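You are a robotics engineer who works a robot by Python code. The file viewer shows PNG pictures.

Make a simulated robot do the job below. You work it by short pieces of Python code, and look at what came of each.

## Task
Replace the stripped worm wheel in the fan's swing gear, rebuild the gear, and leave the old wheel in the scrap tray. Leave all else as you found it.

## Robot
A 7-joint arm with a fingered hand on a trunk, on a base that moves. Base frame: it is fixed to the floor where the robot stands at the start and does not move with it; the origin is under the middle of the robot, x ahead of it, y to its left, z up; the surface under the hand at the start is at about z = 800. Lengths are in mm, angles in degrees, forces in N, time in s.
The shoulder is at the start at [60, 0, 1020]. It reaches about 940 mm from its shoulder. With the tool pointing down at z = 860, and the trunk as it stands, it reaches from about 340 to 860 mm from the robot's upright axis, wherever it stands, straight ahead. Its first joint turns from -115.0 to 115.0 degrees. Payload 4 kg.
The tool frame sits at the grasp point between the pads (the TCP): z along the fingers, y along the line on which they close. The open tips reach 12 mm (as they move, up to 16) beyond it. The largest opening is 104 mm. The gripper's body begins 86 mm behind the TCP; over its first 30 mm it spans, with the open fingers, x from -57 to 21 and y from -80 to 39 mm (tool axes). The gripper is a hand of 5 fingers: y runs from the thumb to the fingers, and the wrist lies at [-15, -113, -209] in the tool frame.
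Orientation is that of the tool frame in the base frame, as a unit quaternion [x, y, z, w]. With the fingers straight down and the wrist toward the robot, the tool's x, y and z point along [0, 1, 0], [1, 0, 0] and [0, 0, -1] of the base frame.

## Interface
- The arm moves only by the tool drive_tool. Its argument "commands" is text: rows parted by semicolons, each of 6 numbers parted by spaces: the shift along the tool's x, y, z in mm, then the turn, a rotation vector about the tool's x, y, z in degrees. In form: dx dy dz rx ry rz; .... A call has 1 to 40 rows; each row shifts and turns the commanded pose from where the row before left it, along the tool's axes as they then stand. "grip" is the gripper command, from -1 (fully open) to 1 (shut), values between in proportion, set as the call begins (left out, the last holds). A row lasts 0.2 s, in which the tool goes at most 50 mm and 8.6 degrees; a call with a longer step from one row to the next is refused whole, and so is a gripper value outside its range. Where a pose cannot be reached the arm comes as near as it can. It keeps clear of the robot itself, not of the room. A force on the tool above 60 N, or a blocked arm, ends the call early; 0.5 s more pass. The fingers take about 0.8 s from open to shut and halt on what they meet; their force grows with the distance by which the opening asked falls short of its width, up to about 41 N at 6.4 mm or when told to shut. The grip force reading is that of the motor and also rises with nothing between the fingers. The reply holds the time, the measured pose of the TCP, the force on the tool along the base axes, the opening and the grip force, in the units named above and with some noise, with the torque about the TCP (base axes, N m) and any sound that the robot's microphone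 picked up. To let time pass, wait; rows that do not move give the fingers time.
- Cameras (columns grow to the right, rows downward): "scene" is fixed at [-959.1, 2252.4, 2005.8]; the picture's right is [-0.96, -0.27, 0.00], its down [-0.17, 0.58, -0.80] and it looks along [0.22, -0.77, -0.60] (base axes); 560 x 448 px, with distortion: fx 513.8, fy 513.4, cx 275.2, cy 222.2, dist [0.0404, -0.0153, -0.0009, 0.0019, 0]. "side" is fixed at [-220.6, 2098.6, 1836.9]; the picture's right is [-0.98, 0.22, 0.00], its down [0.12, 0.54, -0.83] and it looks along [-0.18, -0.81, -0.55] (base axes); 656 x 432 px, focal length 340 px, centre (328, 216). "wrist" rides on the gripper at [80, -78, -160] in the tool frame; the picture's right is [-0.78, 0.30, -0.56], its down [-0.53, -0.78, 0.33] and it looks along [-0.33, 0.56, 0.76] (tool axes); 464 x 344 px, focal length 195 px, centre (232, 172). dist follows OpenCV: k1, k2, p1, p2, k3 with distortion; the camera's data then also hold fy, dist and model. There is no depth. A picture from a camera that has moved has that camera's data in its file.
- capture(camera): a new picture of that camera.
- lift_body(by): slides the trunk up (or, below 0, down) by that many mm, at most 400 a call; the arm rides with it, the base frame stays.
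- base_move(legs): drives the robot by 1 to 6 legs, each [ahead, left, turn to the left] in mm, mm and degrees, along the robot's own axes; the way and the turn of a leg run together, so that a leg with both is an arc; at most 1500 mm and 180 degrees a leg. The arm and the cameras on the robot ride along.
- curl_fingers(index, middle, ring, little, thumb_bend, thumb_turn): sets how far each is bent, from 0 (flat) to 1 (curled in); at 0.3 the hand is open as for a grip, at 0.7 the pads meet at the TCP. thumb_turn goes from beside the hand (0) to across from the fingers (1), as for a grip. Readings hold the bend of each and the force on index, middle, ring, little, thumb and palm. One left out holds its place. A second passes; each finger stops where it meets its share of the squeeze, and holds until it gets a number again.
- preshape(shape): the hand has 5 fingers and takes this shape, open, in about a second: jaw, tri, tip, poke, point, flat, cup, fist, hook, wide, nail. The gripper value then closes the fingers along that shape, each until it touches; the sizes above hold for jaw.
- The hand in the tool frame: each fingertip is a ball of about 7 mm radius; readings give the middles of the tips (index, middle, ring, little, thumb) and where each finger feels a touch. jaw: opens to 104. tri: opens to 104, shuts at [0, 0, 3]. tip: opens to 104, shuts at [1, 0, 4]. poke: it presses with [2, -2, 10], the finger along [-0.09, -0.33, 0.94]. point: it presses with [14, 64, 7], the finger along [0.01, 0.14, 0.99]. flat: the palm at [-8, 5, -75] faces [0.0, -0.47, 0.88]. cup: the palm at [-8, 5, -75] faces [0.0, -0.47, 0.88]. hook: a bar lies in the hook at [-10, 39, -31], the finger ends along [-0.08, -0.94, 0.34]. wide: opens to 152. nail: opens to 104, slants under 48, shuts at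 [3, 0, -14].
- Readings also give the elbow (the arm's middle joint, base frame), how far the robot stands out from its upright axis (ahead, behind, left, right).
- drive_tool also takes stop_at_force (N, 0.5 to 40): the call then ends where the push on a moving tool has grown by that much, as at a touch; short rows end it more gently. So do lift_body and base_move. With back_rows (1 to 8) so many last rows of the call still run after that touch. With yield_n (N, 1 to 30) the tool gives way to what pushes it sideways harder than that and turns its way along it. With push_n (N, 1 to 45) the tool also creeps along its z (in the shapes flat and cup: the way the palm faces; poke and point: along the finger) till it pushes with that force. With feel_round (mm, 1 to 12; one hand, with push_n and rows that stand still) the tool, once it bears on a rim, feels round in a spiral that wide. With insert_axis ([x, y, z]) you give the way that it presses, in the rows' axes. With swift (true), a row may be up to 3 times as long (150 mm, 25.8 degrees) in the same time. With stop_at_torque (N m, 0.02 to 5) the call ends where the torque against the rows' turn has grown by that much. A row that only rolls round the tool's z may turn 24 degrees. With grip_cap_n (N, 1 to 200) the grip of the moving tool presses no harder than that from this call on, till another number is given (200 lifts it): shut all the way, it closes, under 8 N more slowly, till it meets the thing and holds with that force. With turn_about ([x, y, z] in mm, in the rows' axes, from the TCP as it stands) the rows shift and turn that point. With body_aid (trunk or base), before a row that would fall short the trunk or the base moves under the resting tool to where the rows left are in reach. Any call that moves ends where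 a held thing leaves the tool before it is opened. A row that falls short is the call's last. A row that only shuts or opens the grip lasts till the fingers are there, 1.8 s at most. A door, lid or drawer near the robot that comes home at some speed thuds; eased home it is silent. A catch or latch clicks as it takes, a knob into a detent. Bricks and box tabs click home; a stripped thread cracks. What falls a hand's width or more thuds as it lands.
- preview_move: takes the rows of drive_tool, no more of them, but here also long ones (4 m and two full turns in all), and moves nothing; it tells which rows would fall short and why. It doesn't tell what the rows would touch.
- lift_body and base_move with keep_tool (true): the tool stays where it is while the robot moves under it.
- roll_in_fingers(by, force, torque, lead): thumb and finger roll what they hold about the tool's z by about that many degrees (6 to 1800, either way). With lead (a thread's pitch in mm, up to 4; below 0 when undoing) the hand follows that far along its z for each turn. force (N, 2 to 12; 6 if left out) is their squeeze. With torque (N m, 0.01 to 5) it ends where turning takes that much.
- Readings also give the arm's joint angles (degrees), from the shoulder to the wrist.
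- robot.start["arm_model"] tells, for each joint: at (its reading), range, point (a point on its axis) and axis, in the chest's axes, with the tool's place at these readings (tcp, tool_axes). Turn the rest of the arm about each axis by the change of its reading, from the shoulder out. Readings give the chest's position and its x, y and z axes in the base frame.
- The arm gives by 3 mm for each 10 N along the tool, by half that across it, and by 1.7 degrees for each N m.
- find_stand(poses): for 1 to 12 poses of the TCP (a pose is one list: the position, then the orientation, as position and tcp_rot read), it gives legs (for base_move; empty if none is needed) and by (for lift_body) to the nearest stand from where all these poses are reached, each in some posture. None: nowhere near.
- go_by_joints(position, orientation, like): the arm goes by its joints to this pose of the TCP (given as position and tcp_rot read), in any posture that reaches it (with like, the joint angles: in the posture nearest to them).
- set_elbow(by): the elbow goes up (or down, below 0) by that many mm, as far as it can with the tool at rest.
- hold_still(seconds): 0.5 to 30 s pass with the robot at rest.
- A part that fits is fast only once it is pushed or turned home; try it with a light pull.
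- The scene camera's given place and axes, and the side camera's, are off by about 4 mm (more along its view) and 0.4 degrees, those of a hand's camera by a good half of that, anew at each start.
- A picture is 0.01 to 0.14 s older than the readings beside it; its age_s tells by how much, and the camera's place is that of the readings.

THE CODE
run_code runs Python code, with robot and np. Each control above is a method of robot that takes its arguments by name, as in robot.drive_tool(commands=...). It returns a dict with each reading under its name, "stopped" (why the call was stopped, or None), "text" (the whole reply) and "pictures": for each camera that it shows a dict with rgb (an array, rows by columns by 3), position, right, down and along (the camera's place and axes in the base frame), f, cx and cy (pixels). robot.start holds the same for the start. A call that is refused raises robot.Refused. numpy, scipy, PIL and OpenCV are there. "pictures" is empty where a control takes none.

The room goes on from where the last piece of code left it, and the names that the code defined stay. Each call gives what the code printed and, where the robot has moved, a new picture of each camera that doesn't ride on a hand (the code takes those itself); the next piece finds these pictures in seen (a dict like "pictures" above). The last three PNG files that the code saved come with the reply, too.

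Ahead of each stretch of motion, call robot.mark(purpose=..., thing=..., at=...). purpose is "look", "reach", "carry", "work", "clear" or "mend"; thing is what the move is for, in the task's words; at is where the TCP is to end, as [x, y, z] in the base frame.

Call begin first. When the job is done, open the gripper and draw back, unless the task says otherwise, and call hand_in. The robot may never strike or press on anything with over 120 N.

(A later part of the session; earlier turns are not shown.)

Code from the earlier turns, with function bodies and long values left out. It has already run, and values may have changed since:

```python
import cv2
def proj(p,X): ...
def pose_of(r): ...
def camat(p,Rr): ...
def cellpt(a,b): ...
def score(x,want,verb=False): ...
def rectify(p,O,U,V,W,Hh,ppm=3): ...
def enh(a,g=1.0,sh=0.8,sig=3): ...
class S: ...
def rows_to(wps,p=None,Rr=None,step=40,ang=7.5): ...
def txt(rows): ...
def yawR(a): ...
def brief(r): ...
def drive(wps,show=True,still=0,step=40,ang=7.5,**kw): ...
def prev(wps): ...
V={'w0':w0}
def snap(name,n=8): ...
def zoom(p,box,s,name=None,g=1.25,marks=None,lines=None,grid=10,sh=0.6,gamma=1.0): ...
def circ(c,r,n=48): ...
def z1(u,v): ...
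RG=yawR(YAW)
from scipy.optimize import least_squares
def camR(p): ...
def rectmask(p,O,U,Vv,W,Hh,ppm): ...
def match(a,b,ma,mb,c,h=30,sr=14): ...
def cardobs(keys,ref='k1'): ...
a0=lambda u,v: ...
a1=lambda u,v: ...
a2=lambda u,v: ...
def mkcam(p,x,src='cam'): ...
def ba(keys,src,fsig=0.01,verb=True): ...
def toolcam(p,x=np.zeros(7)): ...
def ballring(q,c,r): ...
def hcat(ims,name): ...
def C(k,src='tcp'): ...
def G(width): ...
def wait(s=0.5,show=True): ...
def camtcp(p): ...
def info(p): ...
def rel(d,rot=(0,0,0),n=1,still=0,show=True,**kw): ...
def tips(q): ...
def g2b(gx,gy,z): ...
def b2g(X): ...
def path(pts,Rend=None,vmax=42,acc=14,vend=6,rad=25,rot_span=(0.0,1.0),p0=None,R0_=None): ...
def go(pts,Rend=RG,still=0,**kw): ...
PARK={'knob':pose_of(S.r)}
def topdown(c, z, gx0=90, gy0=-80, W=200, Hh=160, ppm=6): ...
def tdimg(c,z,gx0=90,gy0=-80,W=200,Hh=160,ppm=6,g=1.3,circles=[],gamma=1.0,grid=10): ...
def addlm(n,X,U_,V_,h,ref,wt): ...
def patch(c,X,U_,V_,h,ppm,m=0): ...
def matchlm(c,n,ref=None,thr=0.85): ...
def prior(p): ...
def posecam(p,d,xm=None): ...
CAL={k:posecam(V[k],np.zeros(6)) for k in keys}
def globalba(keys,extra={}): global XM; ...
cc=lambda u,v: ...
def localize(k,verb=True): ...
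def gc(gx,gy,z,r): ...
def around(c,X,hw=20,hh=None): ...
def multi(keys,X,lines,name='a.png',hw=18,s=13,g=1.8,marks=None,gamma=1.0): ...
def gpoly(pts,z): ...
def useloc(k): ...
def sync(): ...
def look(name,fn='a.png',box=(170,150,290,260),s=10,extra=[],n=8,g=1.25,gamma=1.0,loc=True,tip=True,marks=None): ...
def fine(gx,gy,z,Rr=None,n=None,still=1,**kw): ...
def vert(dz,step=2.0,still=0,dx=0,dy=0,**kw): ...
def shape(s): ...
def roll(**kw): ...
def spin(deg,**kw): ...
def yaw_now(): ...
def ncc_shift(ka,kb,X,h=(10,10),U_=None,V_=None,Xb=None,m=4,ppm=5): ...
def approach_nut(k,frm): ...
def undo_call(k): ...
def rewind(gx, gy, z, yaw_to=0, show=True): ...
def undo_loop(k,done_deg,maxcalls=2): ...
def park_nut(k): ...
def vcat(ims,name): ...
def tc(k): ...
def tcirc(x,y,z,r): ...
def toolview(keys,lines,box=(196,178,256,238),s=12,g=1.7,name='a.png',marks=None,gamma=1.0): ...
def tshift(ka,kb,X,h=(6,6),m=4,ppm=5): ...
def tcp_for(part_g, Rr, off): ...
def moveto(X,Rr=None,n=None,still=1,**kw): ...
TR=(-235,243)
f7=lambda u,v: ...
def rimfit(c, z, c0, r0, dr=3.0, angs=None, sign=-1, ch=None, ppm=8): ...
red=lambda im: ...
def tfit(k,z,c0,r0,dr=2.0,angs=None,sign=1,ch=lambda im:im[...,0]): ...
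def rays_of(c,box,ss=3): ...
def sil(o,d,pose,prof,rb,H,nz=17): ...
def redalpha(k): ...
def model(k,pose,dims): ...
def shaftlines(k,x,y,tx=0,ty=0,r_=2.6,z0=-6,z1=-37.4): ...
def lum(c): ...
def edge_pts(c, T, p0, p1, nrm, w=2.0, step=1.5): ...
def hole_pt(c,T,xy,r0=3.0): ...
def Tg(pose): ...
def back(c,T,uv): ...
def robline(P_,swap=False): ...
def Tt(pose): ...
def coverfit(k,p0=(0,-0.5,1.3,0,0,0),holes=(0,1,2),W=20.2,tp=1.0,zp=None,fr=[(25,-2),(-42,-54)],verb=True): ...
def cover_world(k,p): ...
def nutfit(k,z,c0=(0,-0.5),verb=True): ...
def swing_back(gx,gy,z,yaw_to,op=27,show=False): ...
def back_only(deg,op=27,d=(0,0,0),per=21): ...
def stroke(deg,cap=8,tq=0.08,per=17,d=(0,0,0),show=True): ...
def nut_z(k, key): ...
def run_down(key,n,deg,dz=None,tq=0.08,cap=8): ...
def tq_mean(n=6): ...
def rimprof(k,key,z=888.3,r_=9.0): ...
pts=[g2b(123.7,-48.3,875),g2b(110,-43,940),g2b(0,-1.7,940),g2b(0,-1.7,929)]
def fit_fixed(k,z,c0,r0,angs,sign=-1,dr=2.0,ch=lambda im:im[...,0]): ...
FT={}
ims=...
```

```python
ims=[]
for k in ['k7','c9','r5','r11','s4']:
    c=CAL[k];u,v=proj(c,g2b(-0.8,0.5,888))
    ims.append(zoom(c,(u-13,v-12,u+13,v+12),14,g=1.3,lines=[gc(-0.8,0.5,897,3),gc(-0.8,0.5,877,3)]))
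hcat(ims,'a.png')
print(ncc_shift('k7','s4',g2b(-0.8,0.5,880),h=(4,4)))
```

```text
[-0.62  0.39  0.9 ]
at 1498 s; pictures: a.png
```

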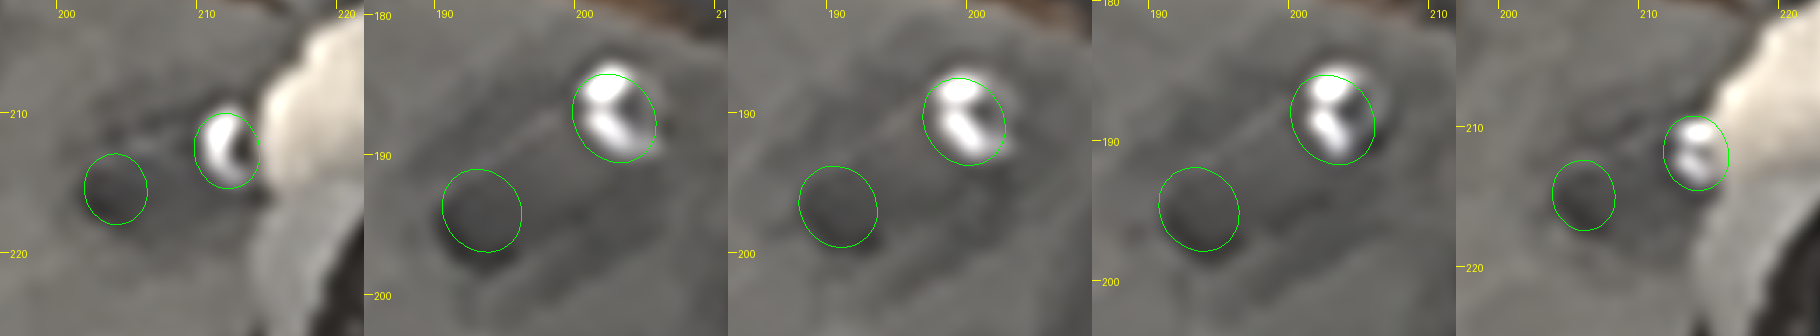

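```python
r=fine(0.2,0.9,918,RG,stop_at_force=2)
look('s5',None)
a=fit_fixed('s5',-3.0,(-2,1),8.4,np.arange(60,200,3)); b=fit_fixed('s5',17.5,(-1,-0.5),6.0,np.arange(-45,25,3));print(a,b)
toolview(['k6','s4','s5'],[],box=(196,180,256,240),s=10,g=1.0,name='a.png')
```

```text
t 1499.6 p [587.3 -96.1 917.8] rot [ -0.32  -0.16 -10.71] F [-1.2, -0.4, 0.2] T [-0.06, 0.0, 0.0] w 8.0 gf 7.4 ff [3.5, 4.6, 0.0, 0.1, 7.0, 0.0] stop: None
    ['touch: [[6.8, 5.0, 4.6], [-6.0, 7.9, 4.4], -, -, [0.1, -9.4, 3.3]]', "joints allow a turn about the tool's z of: [30.0, -120.0]"]
   loc s5 n 41 near 16 d [-0.14 -0.5   0.2   0.05 -0.02 -0.01] rms 0.21 TCP(g) [  0.16   0.85 918.  ] tilt(g) [-0.22 -0.33 -0.11]
[-1.46  0.5   0.2 ] [-0.65 -0.38  0.01]
at 1500 s; pictures: scene, side, a.png
```

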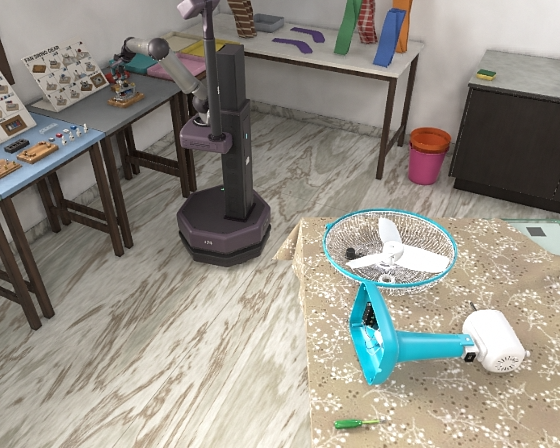

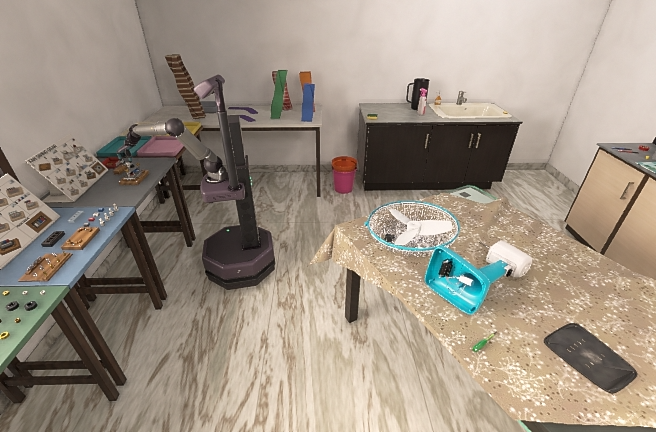

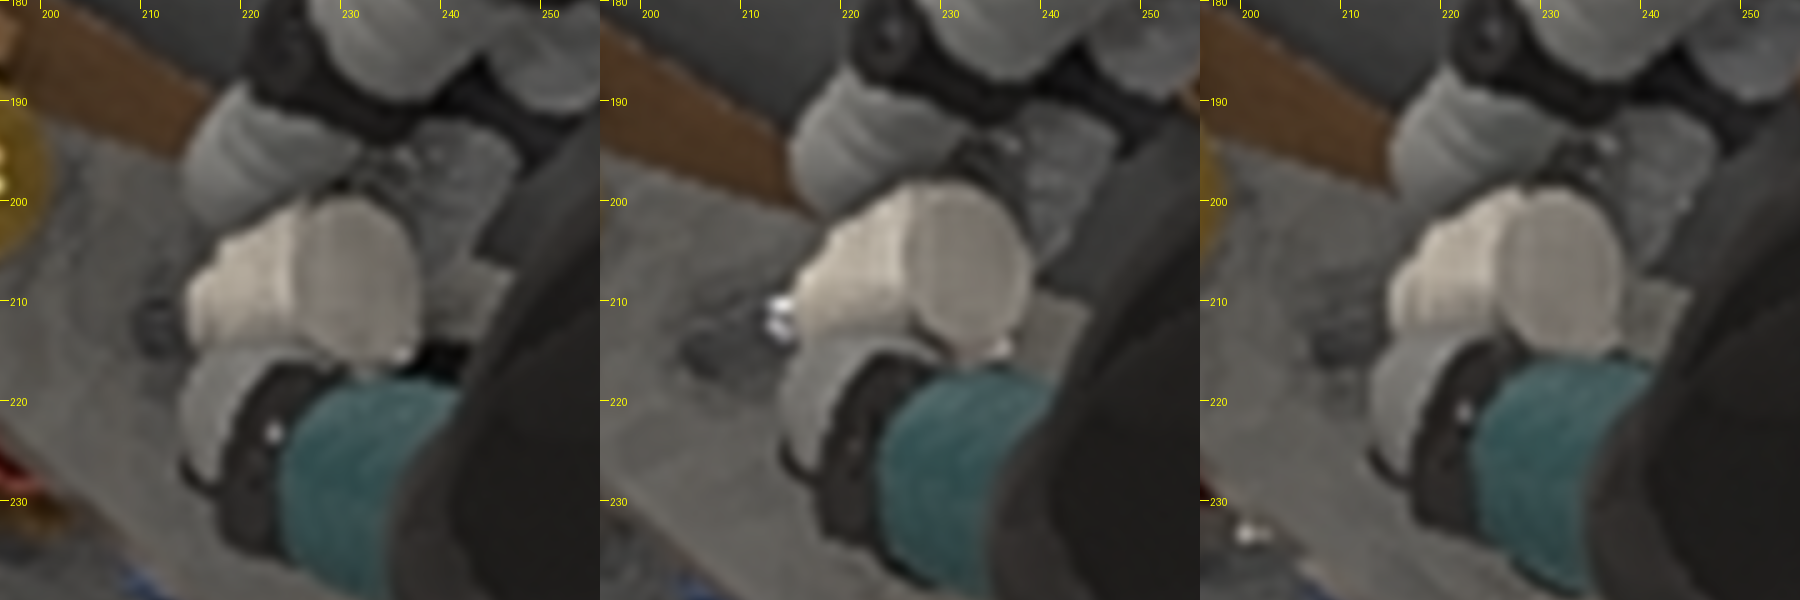

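```python
sync()
r=drive([(g2b(0.0,0.95,916.2),None,0.8),(g2b(0.0,0.95,910.0),None,0.8)],stop_at_force=2.5,still=1)
look('s6',None)
a=fit_fixed('s6',-3.0,(-2,1),8.4,np.arange(60,200,3)); b=fit_fixed('s6',17.5,(-1,-0.5),6.0,np.arange(-45,25,3));print(a,b)
toolview(['k6','s5','s6'],[],box=(196,180,256,240),s=10,g=1.0,name='a.png')
```

```text
t 1502.3 p [587.4 -95.8 912.6] rot [ -0.32  -0.16 -10.55] F [0.3, -0.3, -0.2] T [0.02, -0.01, -0.02] w 10.1 gf 7.0 ff [3.4, 5.3, 0.0, 0.0, 7.3, 0.1] stop: stopped in row 11: the force on the tool changed by as much as was asked; the commanded pose now lies on the row's line, as far along as the tool got
    ['touch: [[5.6, 4.1, 3.7], [-6.0, 7.9, 3.8], -, -, [-0.6, -9.8, 3.0]]', "joints allow a turn about the tool's z of: [30.0, -120.0]", 'heard: snap', "stopped in row 11: the force on the tool changed by as much as was asked; the commanded pose now lies on the row's line, as far along as the tool got"]
   loc s6 n 39 near 15 d [-0.03 -0.61 -1.04 -0.    0.03 -0.05] rms 0.23 TCP(g) [  0.39   1.02 911.56] tilt(g) [-0.16 -0.26 -0.12]
[-2.1   0.62  0.09] [-1.01 -0.89  0.08]
at 1502 s; pictures: scene, side, a.png
```

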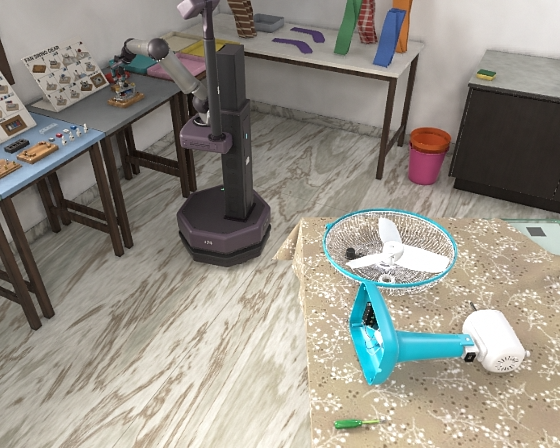

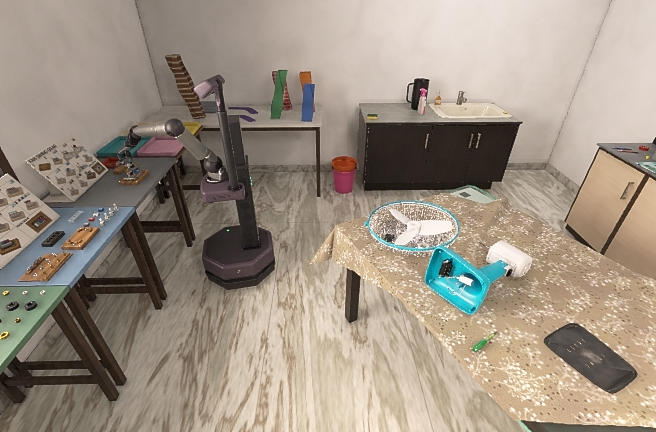

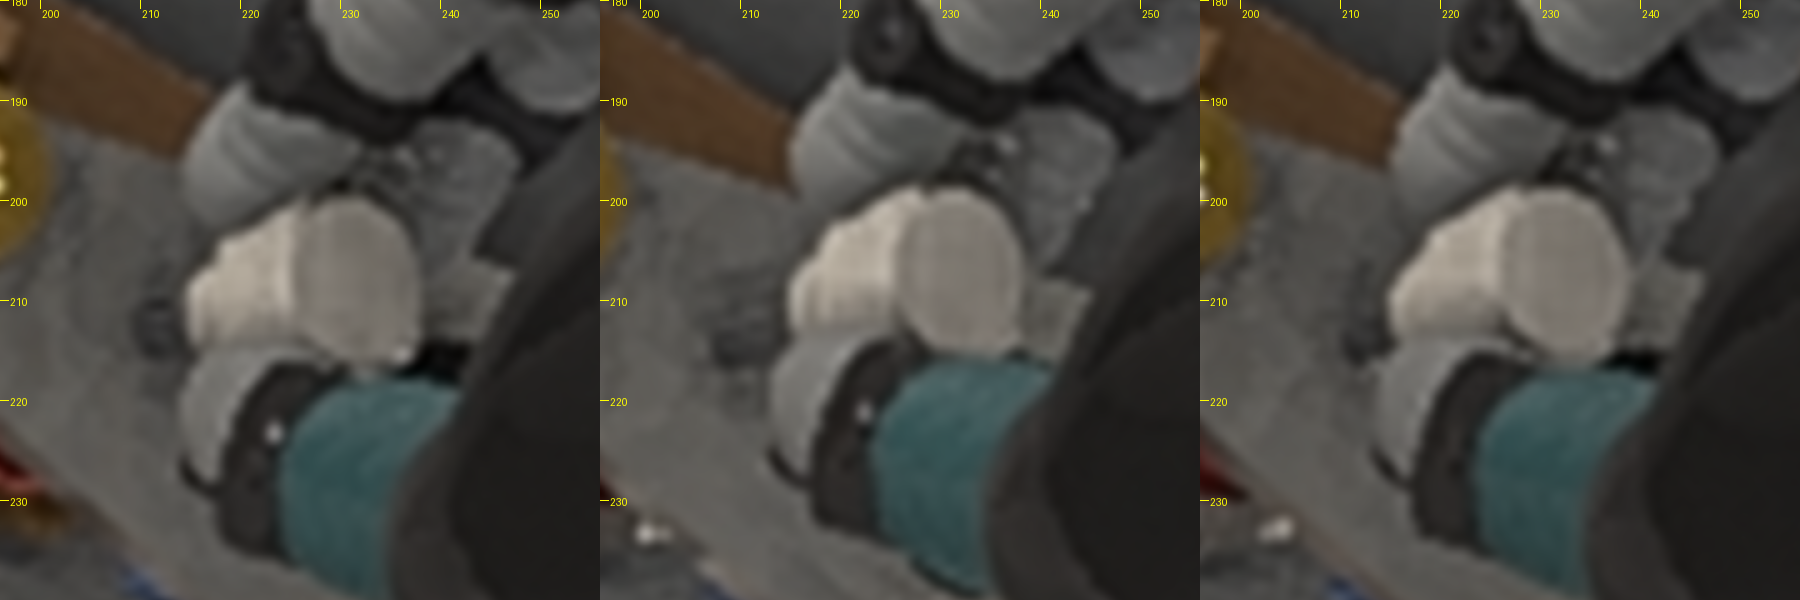

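```python
robot.mark(purpose='work',thing='knob',at=[float(v) for v in g2b(0.3,1.0,914)])
r=vert(3.0,step=0.35,still=3,stop_at_force=2.0)
look('s7',None)
a=fit_fixed('s7',-3.0,(-2,1),8.4,np.arange(60,200,3)); b=fit_fixed('s7',17.5,(-1,-0.5),6.0,np.arange(-45,25,3));print(a,b)
toolview(['s6','s7'],[],box=(180,180,256,240),s=10,g=1.3,name='a.png')
```

```text
t 1504.4 p [587.1 -97.6 912.9] rot [ -0.32  -0.16 -10.55] F [-0.1, 0.3, -2.7] T [0.0, 0.01, 0.02] w 10.0 gf 7.2 ff [3.4, 4.7, 0.0, 0.1, 7.1, 0.1] stop: stopped in row 8: the force on the tool changed by as much as was asked; the commanded pose now lies on the row's line, as far along as the tool got
    ['touch: [[5.3, 3.9, 2.8], [-5.9, 7.9, 3.8], -, -, [-1.3, -10.0, 2.9]]', "joints allow a turn about the tool's z of: [30.0, -120.0]", "stopped in row 8: the force on the tool changed by as much as was asked; the commanded pose now lies on the row's line, as far along as the tool got"]
   loc s7 n 39 near 15 d [ 0.01 -0.04 -0.7   0.02  0.1   0.  ] rms 0.28 TCP(g) [ -0.87   0.99 912.2 ] tilt(g) [-0.26 -0.24 -0.13]
[-1.98  0.45  0.1 ] [-0.73 -0.69  0.08]
at 1504 s; pictures: scene, side, a.png
```

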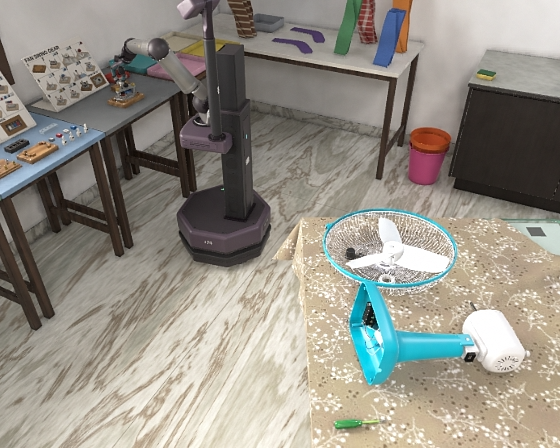

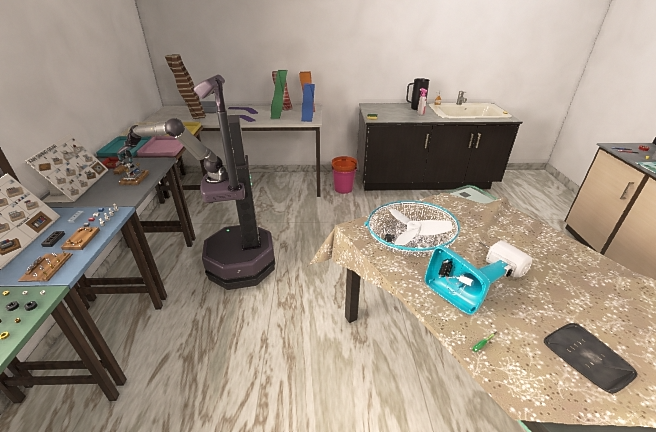

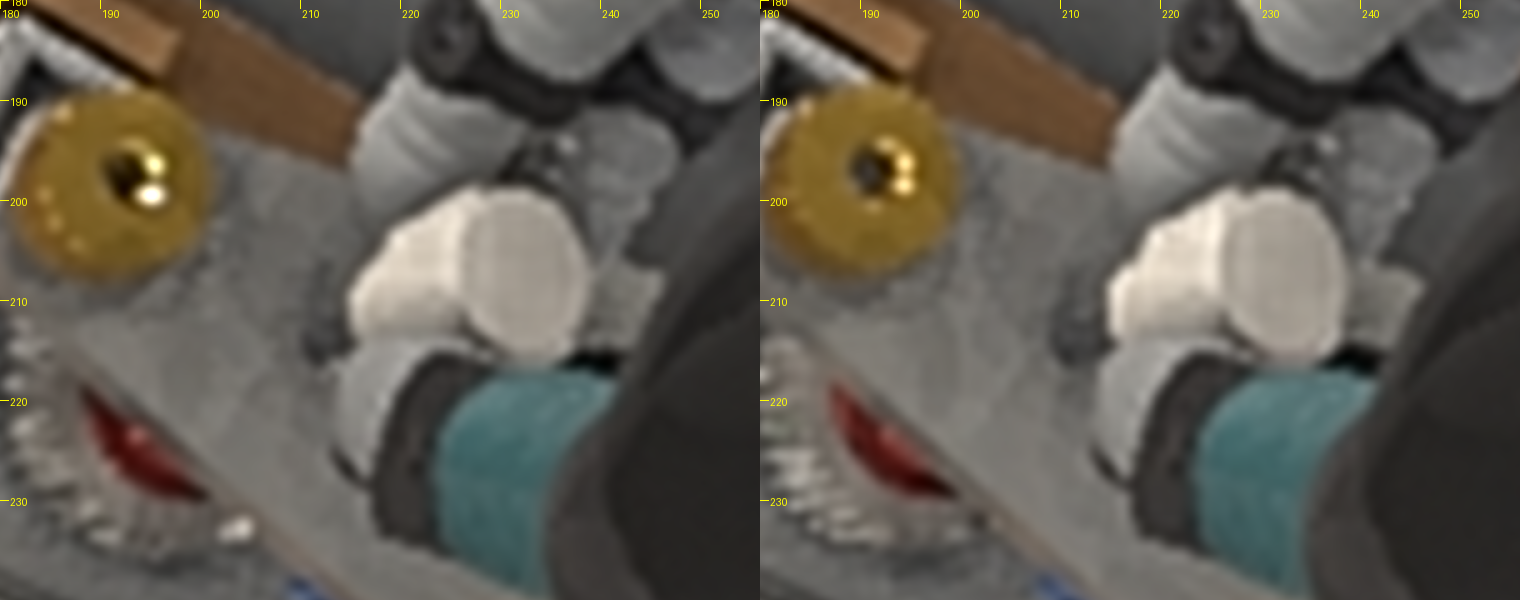

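```python
robot.mark(purpose='clear',thing='knob',at=[float(v) for v in g2b(-0.5,1.0,912)])
r=rel([0.3,0,0.7],n=1,still=2,grip=G(50))
look('s8',None)
print('knob',ncc_shift('k5','s8',g2b(-0.8,0.5,915),h=(9,9)),'nutA',ncc_shift('k5','s8',g2b(30.9,0.5,889),h=(8,8)))
toolview(['k5','s8'],[],box=(165,165,275,265),s=8,g=1.3,name='a.png')
print(TR, PARK, np.round(b2g(pose_of(robot.start)[0]),1))
for k in ['w0','w1','w2','k0','k1']:
    if k in CAL and 'tcp' in CAL[k]: print(k,np.round(b2g(CAL[k]['tcp'][0]),1))
```

```text
t 1506.3 p [586.8 -96.2 912.2] rot [ -0.32  -0.16 -10.55] F [-0.4, 0.0, -0.7] T [0.0, 0.02, -0.01] w 50.3 gf 0.0 ff [0.0, 0.0, 0.0, 0.1, 0.1, 0.0] stop: None
    ['mean force: [-0.12, 0.2, -0.25]', "joints allow a turn about the tool's z of: [30.0, -120.0]"]
   tips [7.4, 32.5, 3.8] [-8.8, 32.1, 3.7] [-0.2, -34.6, 3.7]
   loc s8 n 39 near 15 d [ 0.43 -0.76 -0.34 -0.04  0.03  0.02] rms 0.2 TCP(g) [ -0.18   0.98 911.86] tilt(g) [-0.2  -0.2  -0.14]
knob [-0.5   0.1   0.97] nutA [-0.22  0.13  0.65]
(-235, 243) {'knob': (array([562. ,  34.7, 818.9]), Rotation.from_matrix(array([[ 0.19,  0.98,  0.01],
                            [ 0.98, -0.19,  0.  ],
                            [ 0.  ,  0.01, -1.  ]]))), 'crank': (array([630.53,  22.26, 812.53]), Rotation.from_matrix(array([[ 0.18,  0.98,  0.05],
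                            [ 0.98, -0.18, -0.01],
                            [ 0.  ,  0.05, -1.  ]]))), 'nutA': (array([726.1 , -54.87, 814.15]), Rotation.from_matrix(array([[ 0.18,  0.98,  0.01],
                            [ 0.98, -0.18,  0.  ],
                            [ 0.  ,  0.  , -1.  ]]))), 'nutB': (array([ 692.31, -131.71,  812.62]), Rotation.from_matrix(array([[ 0.19,  0.98,  0.  ],
                            [ 0.98, -0.19, -0.  ],
                            [-0.  ,  0.  , -1.  ]]))), 'nutC': (array([ 739.26, -141.99,  812.73]), Rotation.from_matrix(array([[ 0.18,  0.98, -0.  ],
                            [ 0.98, -0.18,  0.  ],
                            [ 0.  , -0.  , -1.  ]]))), 'cover': (array([ 721.37, -105.86,  820.83]), Rotation.from_matrix(array([[ 0.19,  0.98, -0.  ],
                            [ 0.98, -0.19, -0.  ],
                            [-0.  , -0.  , -1.  ]]))), 'blue': (array([ 694.15, -295.94,  834.72]), Rotation.from_matrix(array([[ 0.18,  0.98, -0.  ],
                            [ 0.98, -0.18, -0.  ],
                            [-0.  , -0.  , -1.  ]]))), 'spindle': (array([ 711.63, -235.36,  839.08]), Rotation.from_matrix(array([[ 0.19,  0.98, -0.  ],
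                            [ 0.98, -0.19,  0.  ],
                            [ 0.  , -0.  , -1.  ]])))} [-107.8 -122.9  964.7]
w0 [-107.9 -123.3  965.1]
w1 [-39.6  10.8 986.4]
k1 [ -0.1  -0.1 963.4]
at 1506 s; pictures: scene, side, a.png
```

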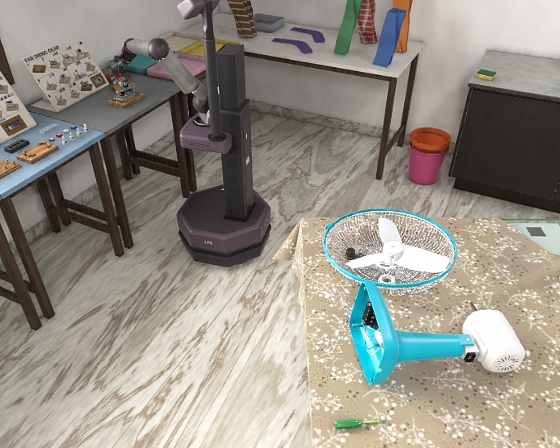

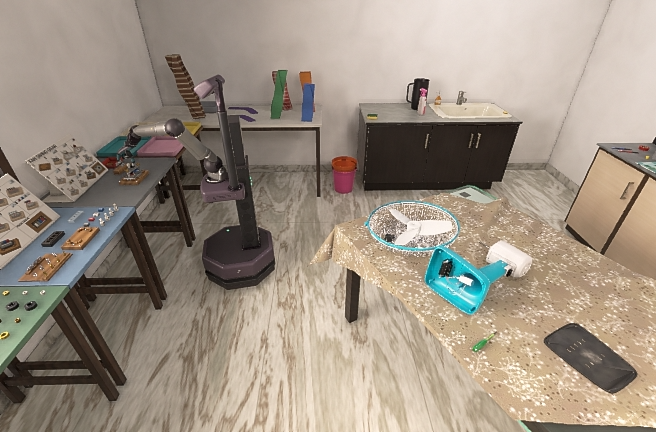

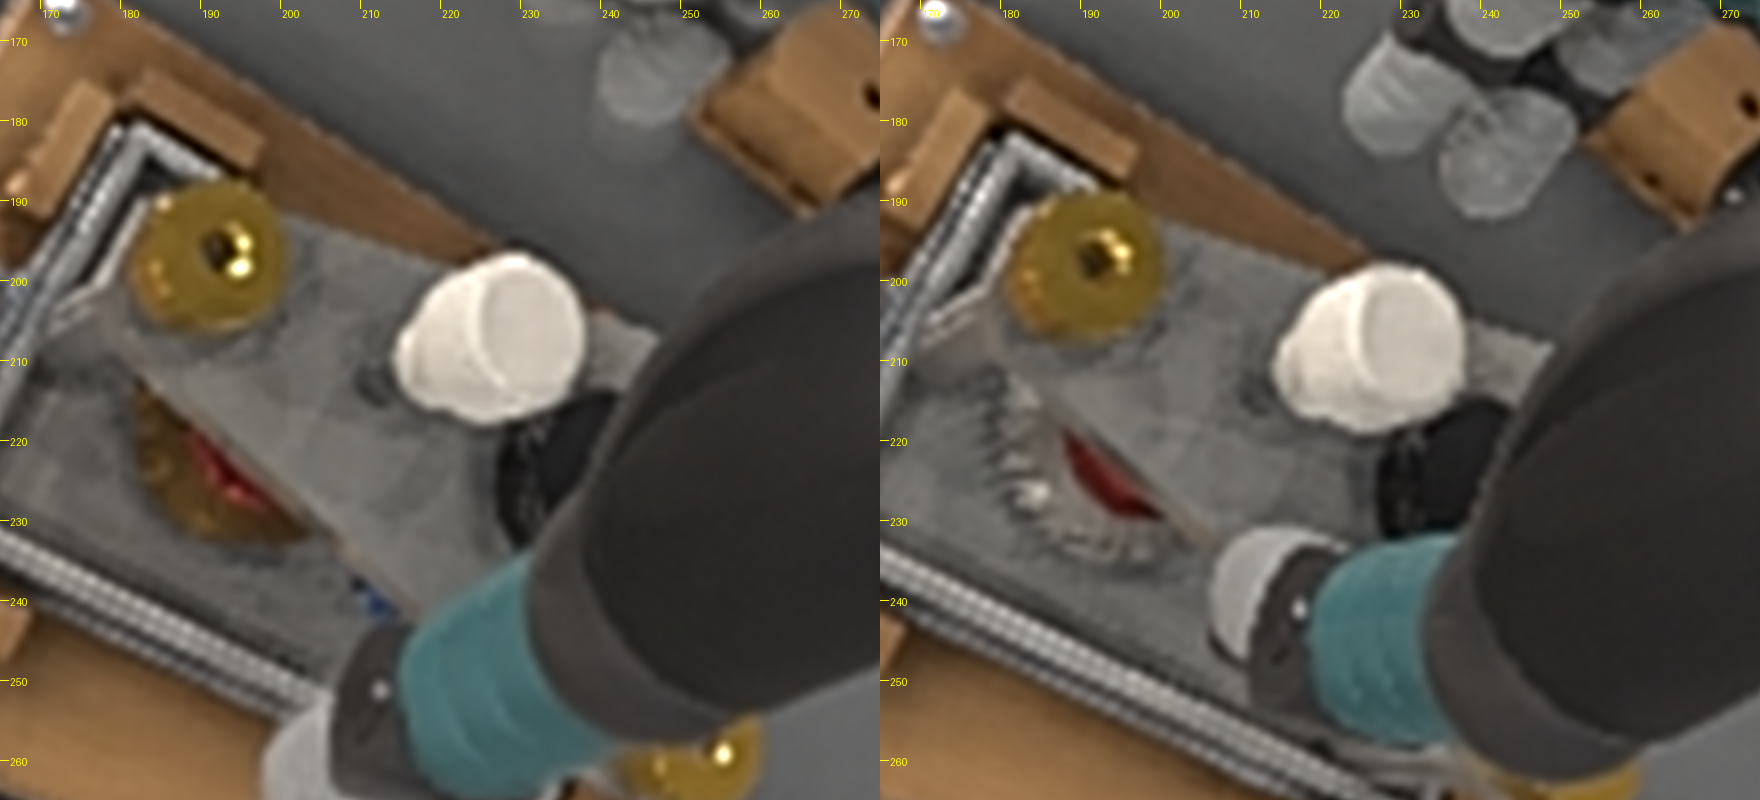

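```python
p0,R0s=pose_of(robot.start)
sync()
pts=[g2b(-0.3,1.0,965),p0+[0,0,25]]
prev([(pts[0],RG),(pts[1],R0s)])
robot.mark(purpose='clear',thing='swing gear',at=[float(v) for v in pts[1]])
r=go(pts,R0s,still=1,vmax=40,acc=12,vend=6,rad=25,rot_span=(0.3,1.0),grip=-1)
look('z0',None)
hcat([zoom(V['w0'],(0,0,464,344),2,g=1.3,grid=0),zoom(V['z0'],(0,0,464,344),2,g=1.3,grid=0)],'a.png')
```

```text
every row is in reach
fingertips at the last pose, as now bent (base frame): [[477.0, -171.0, 986.0], [477.0, -187.0, 986.0], [438.0, -203.0, 1045.0], [437.0, -215.0, 1052.0], [411.0, -178.0, 987.0]]
t 1509.0 p [ 445.  -179.6  990.1] rot [-0.08  0.4  -0.4 ] F [-0.6, -0.1, -0.2] T [0.01, 0.0, -0.01] w 94.4 gf 0.1 ff [0.0, 0.0, 0.0, 0.0, 0.0, 0.1] stop: None
    ["joints allow a turn about the tool's z of: [70.0, -50.0]"]
   loc z0 n 34 near 9 d [ 0.69  0.14 -0.58 -0.    0.07 -0.07] rms 0.15 TCP(g) [-107.53 -122.78  989.52] tilt(g) [  0.38   0.01 -10.43]
at 1509 s; pictures: scene, side, a.png
```

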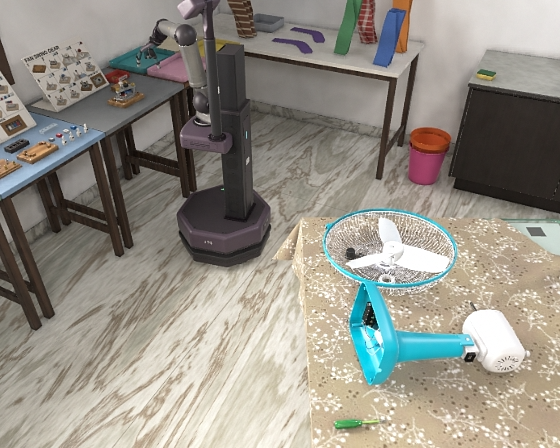

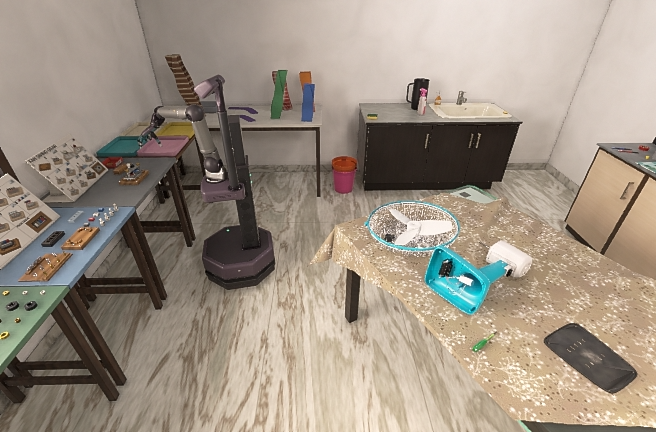

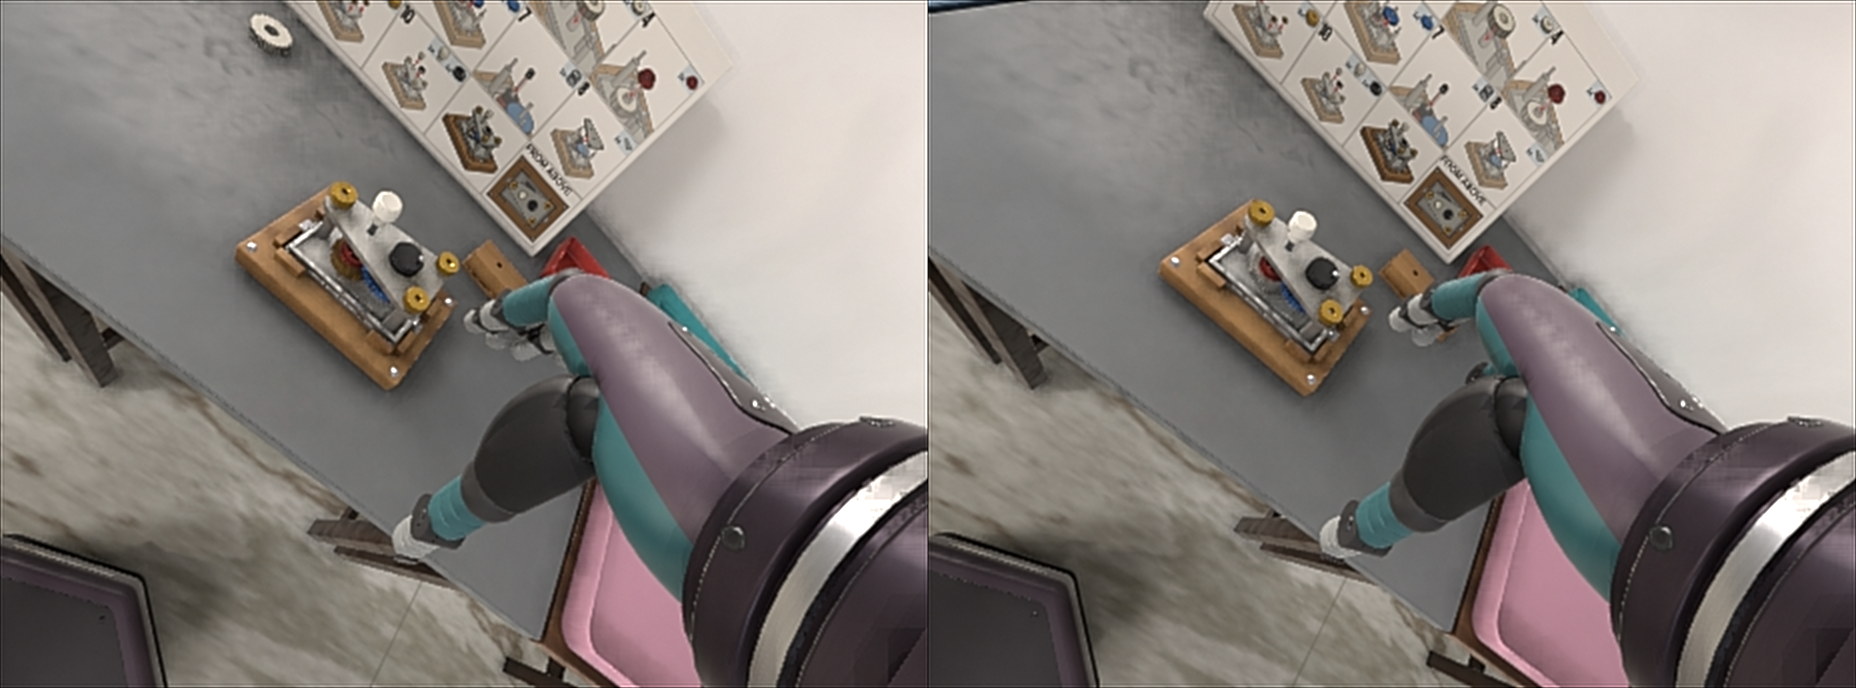

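```python
zoom(V['w2'],(0,0,464,344),4,'a.png',g=1.2,grid=0)
sc=[];sd=[]
for i in range(8):
    sc.append(np.asarray(robot.capture(camera='scene')['pictures']['scene']['rgb'],np.float32))
    sd.append(np.asarray(robot.capture(camera='side')['pictures']['side']['rgb'],np.float32))
sc=np.mean(sc,0);sd=np.mean(sd,0)
s0=robot.start['pictures']['scene'];d0=robot.start['pictures']['side']
hcat([zoom(s0,(0,20,220,200),4,g=1.1,grid=0),zoom({'rgb':sc},(0,20,220,200),4,g=1.1,grid=0)],'b.png')
hcat([zoom(s0,(95,60,155,115),8,g=1.2,grid=0),zoom({'rgb':sc},(95,60,155,115),8,g=1.2,grid=0),zoom(d0,(90,140,150,195),8,g=1.2,grid=0),zoom({'rgb':sd},(90,140,150,195),8,g=1.2,grid=0)],'c.png')
```

```text
at 1512 s; pictures: a.png, b.png, c.png
```

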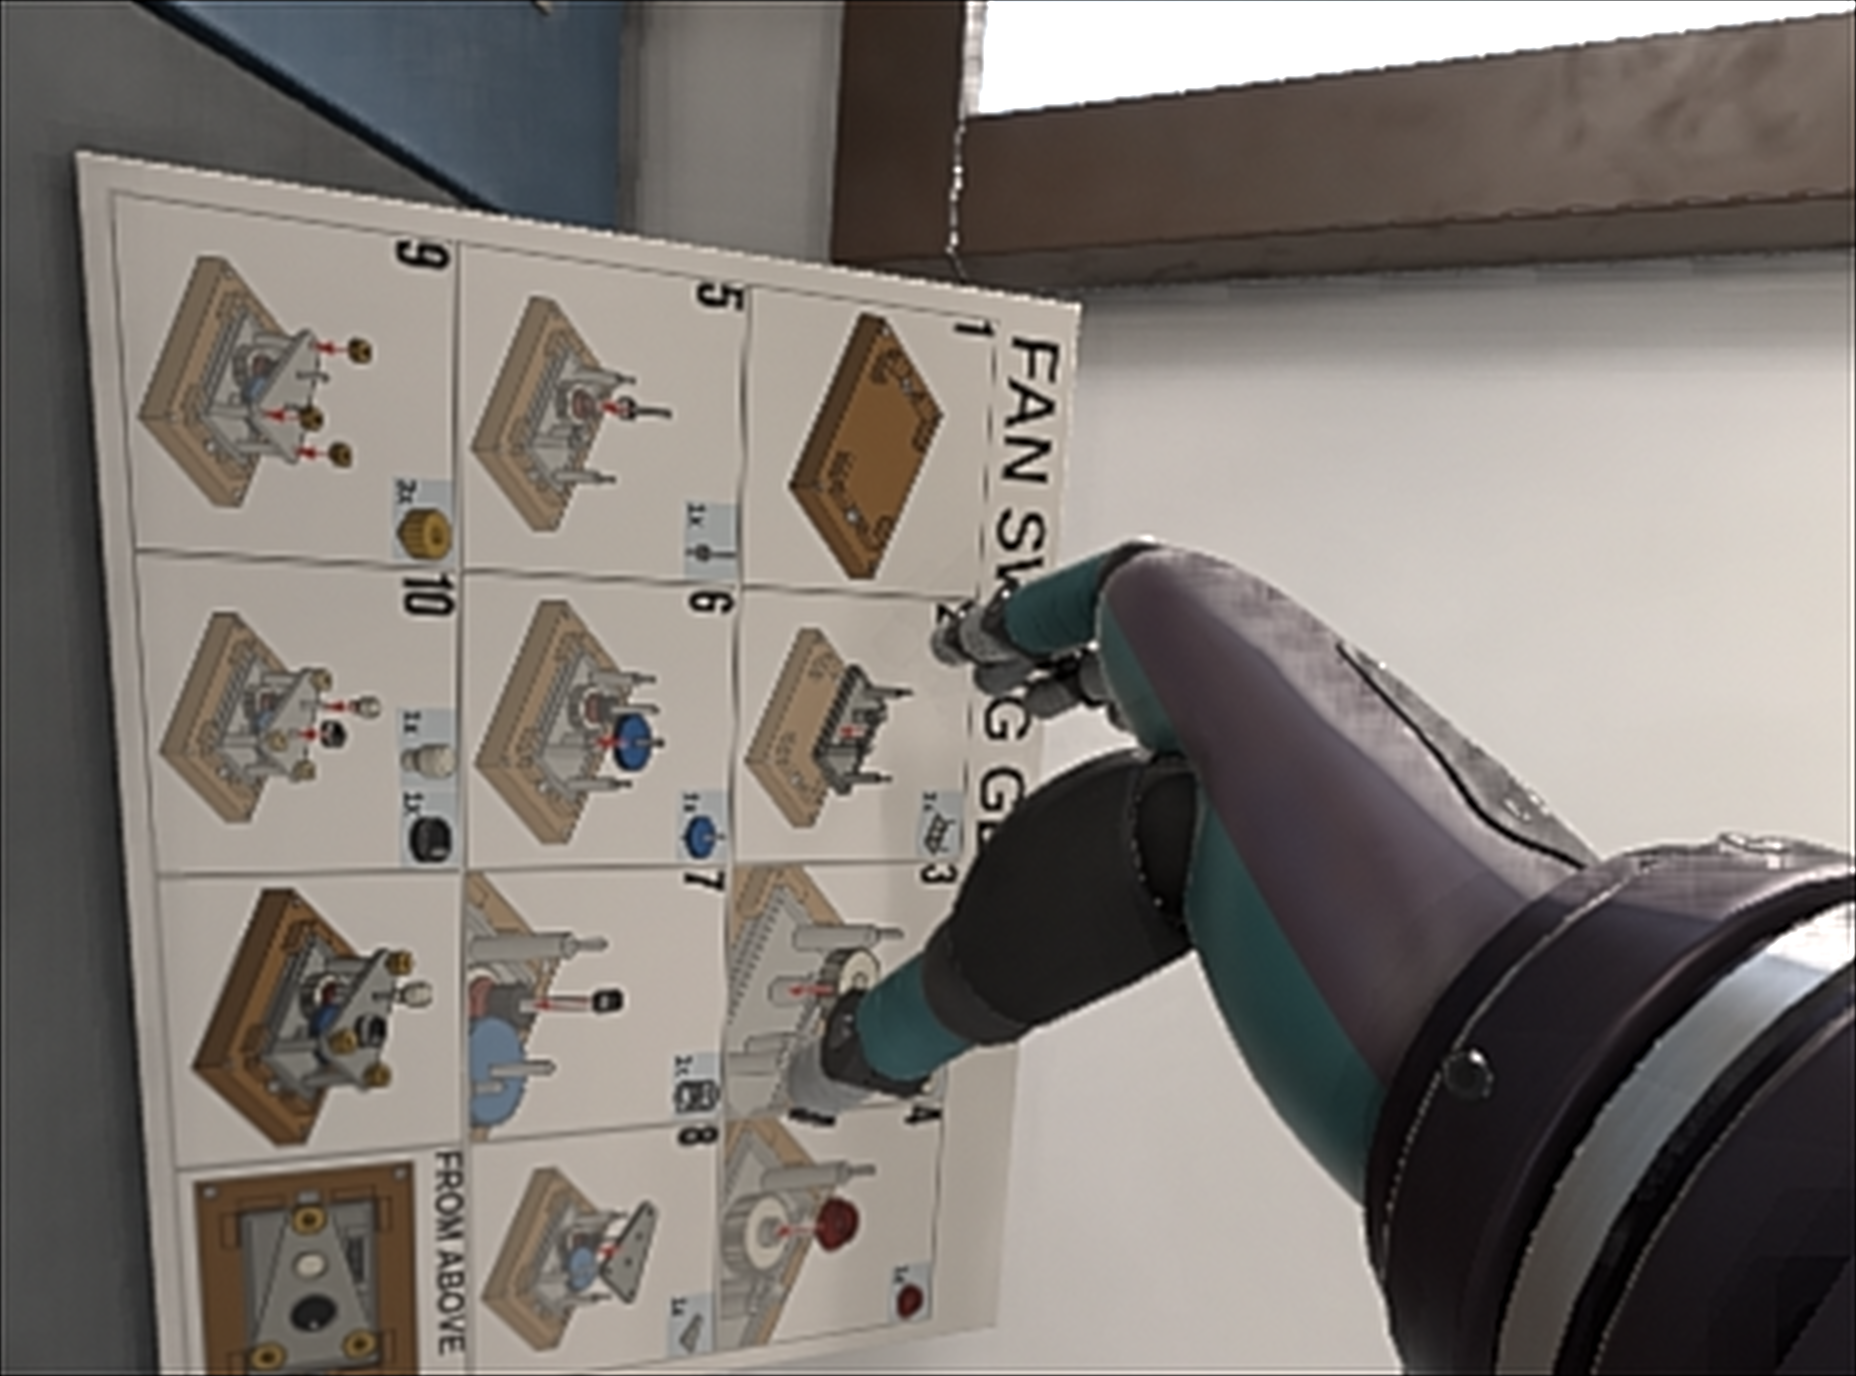

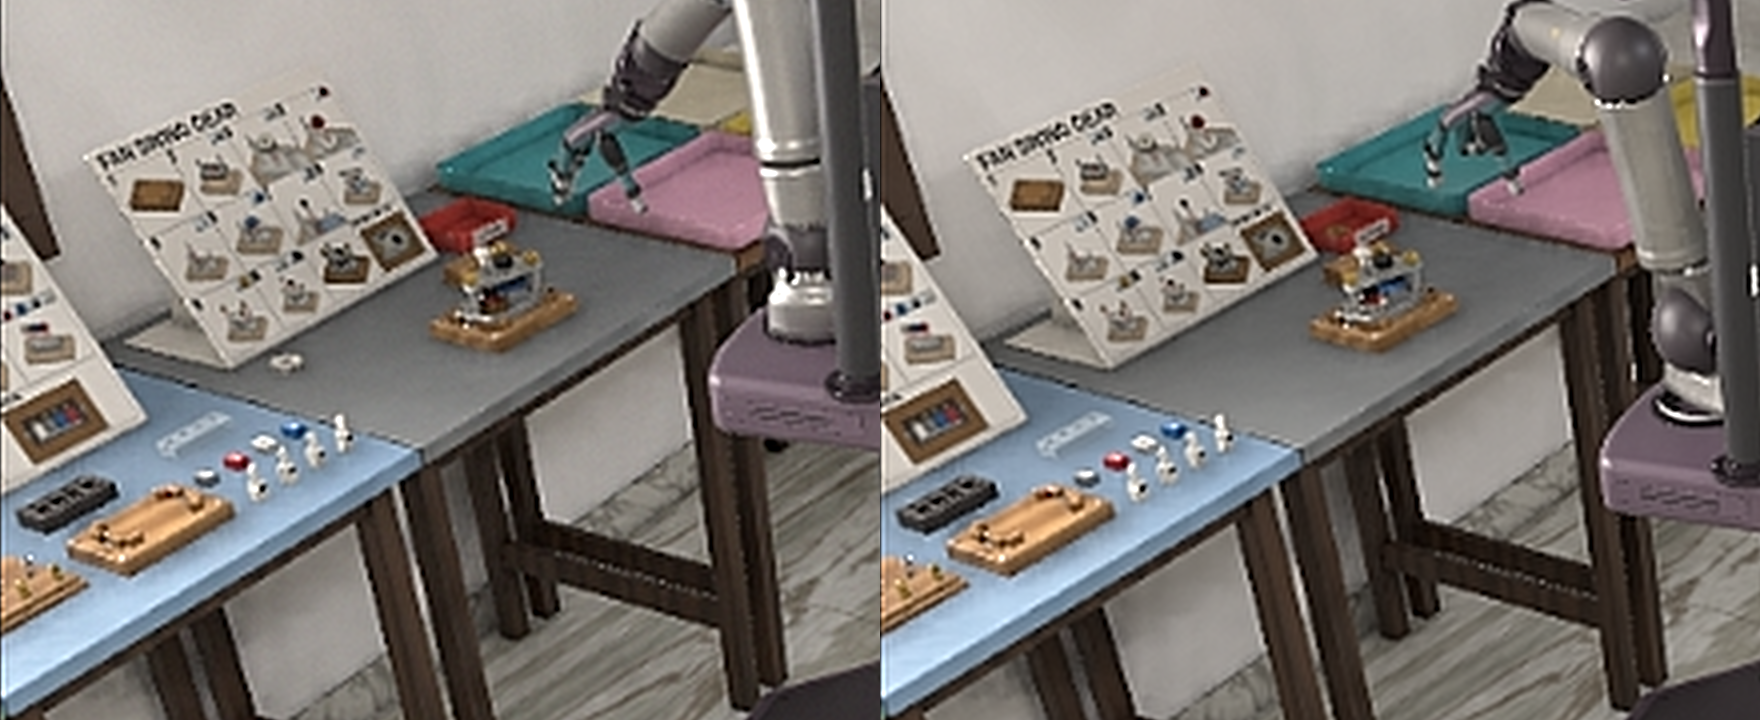

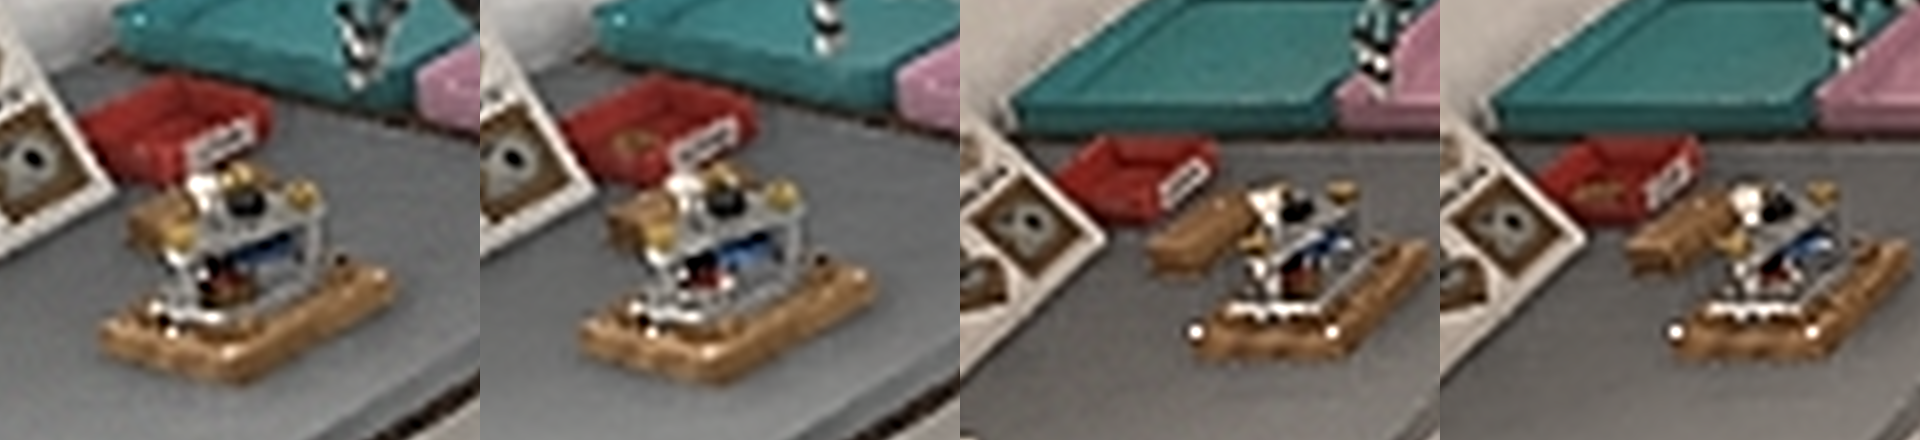

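Request:
hand_in()

```text
Handed in.
```

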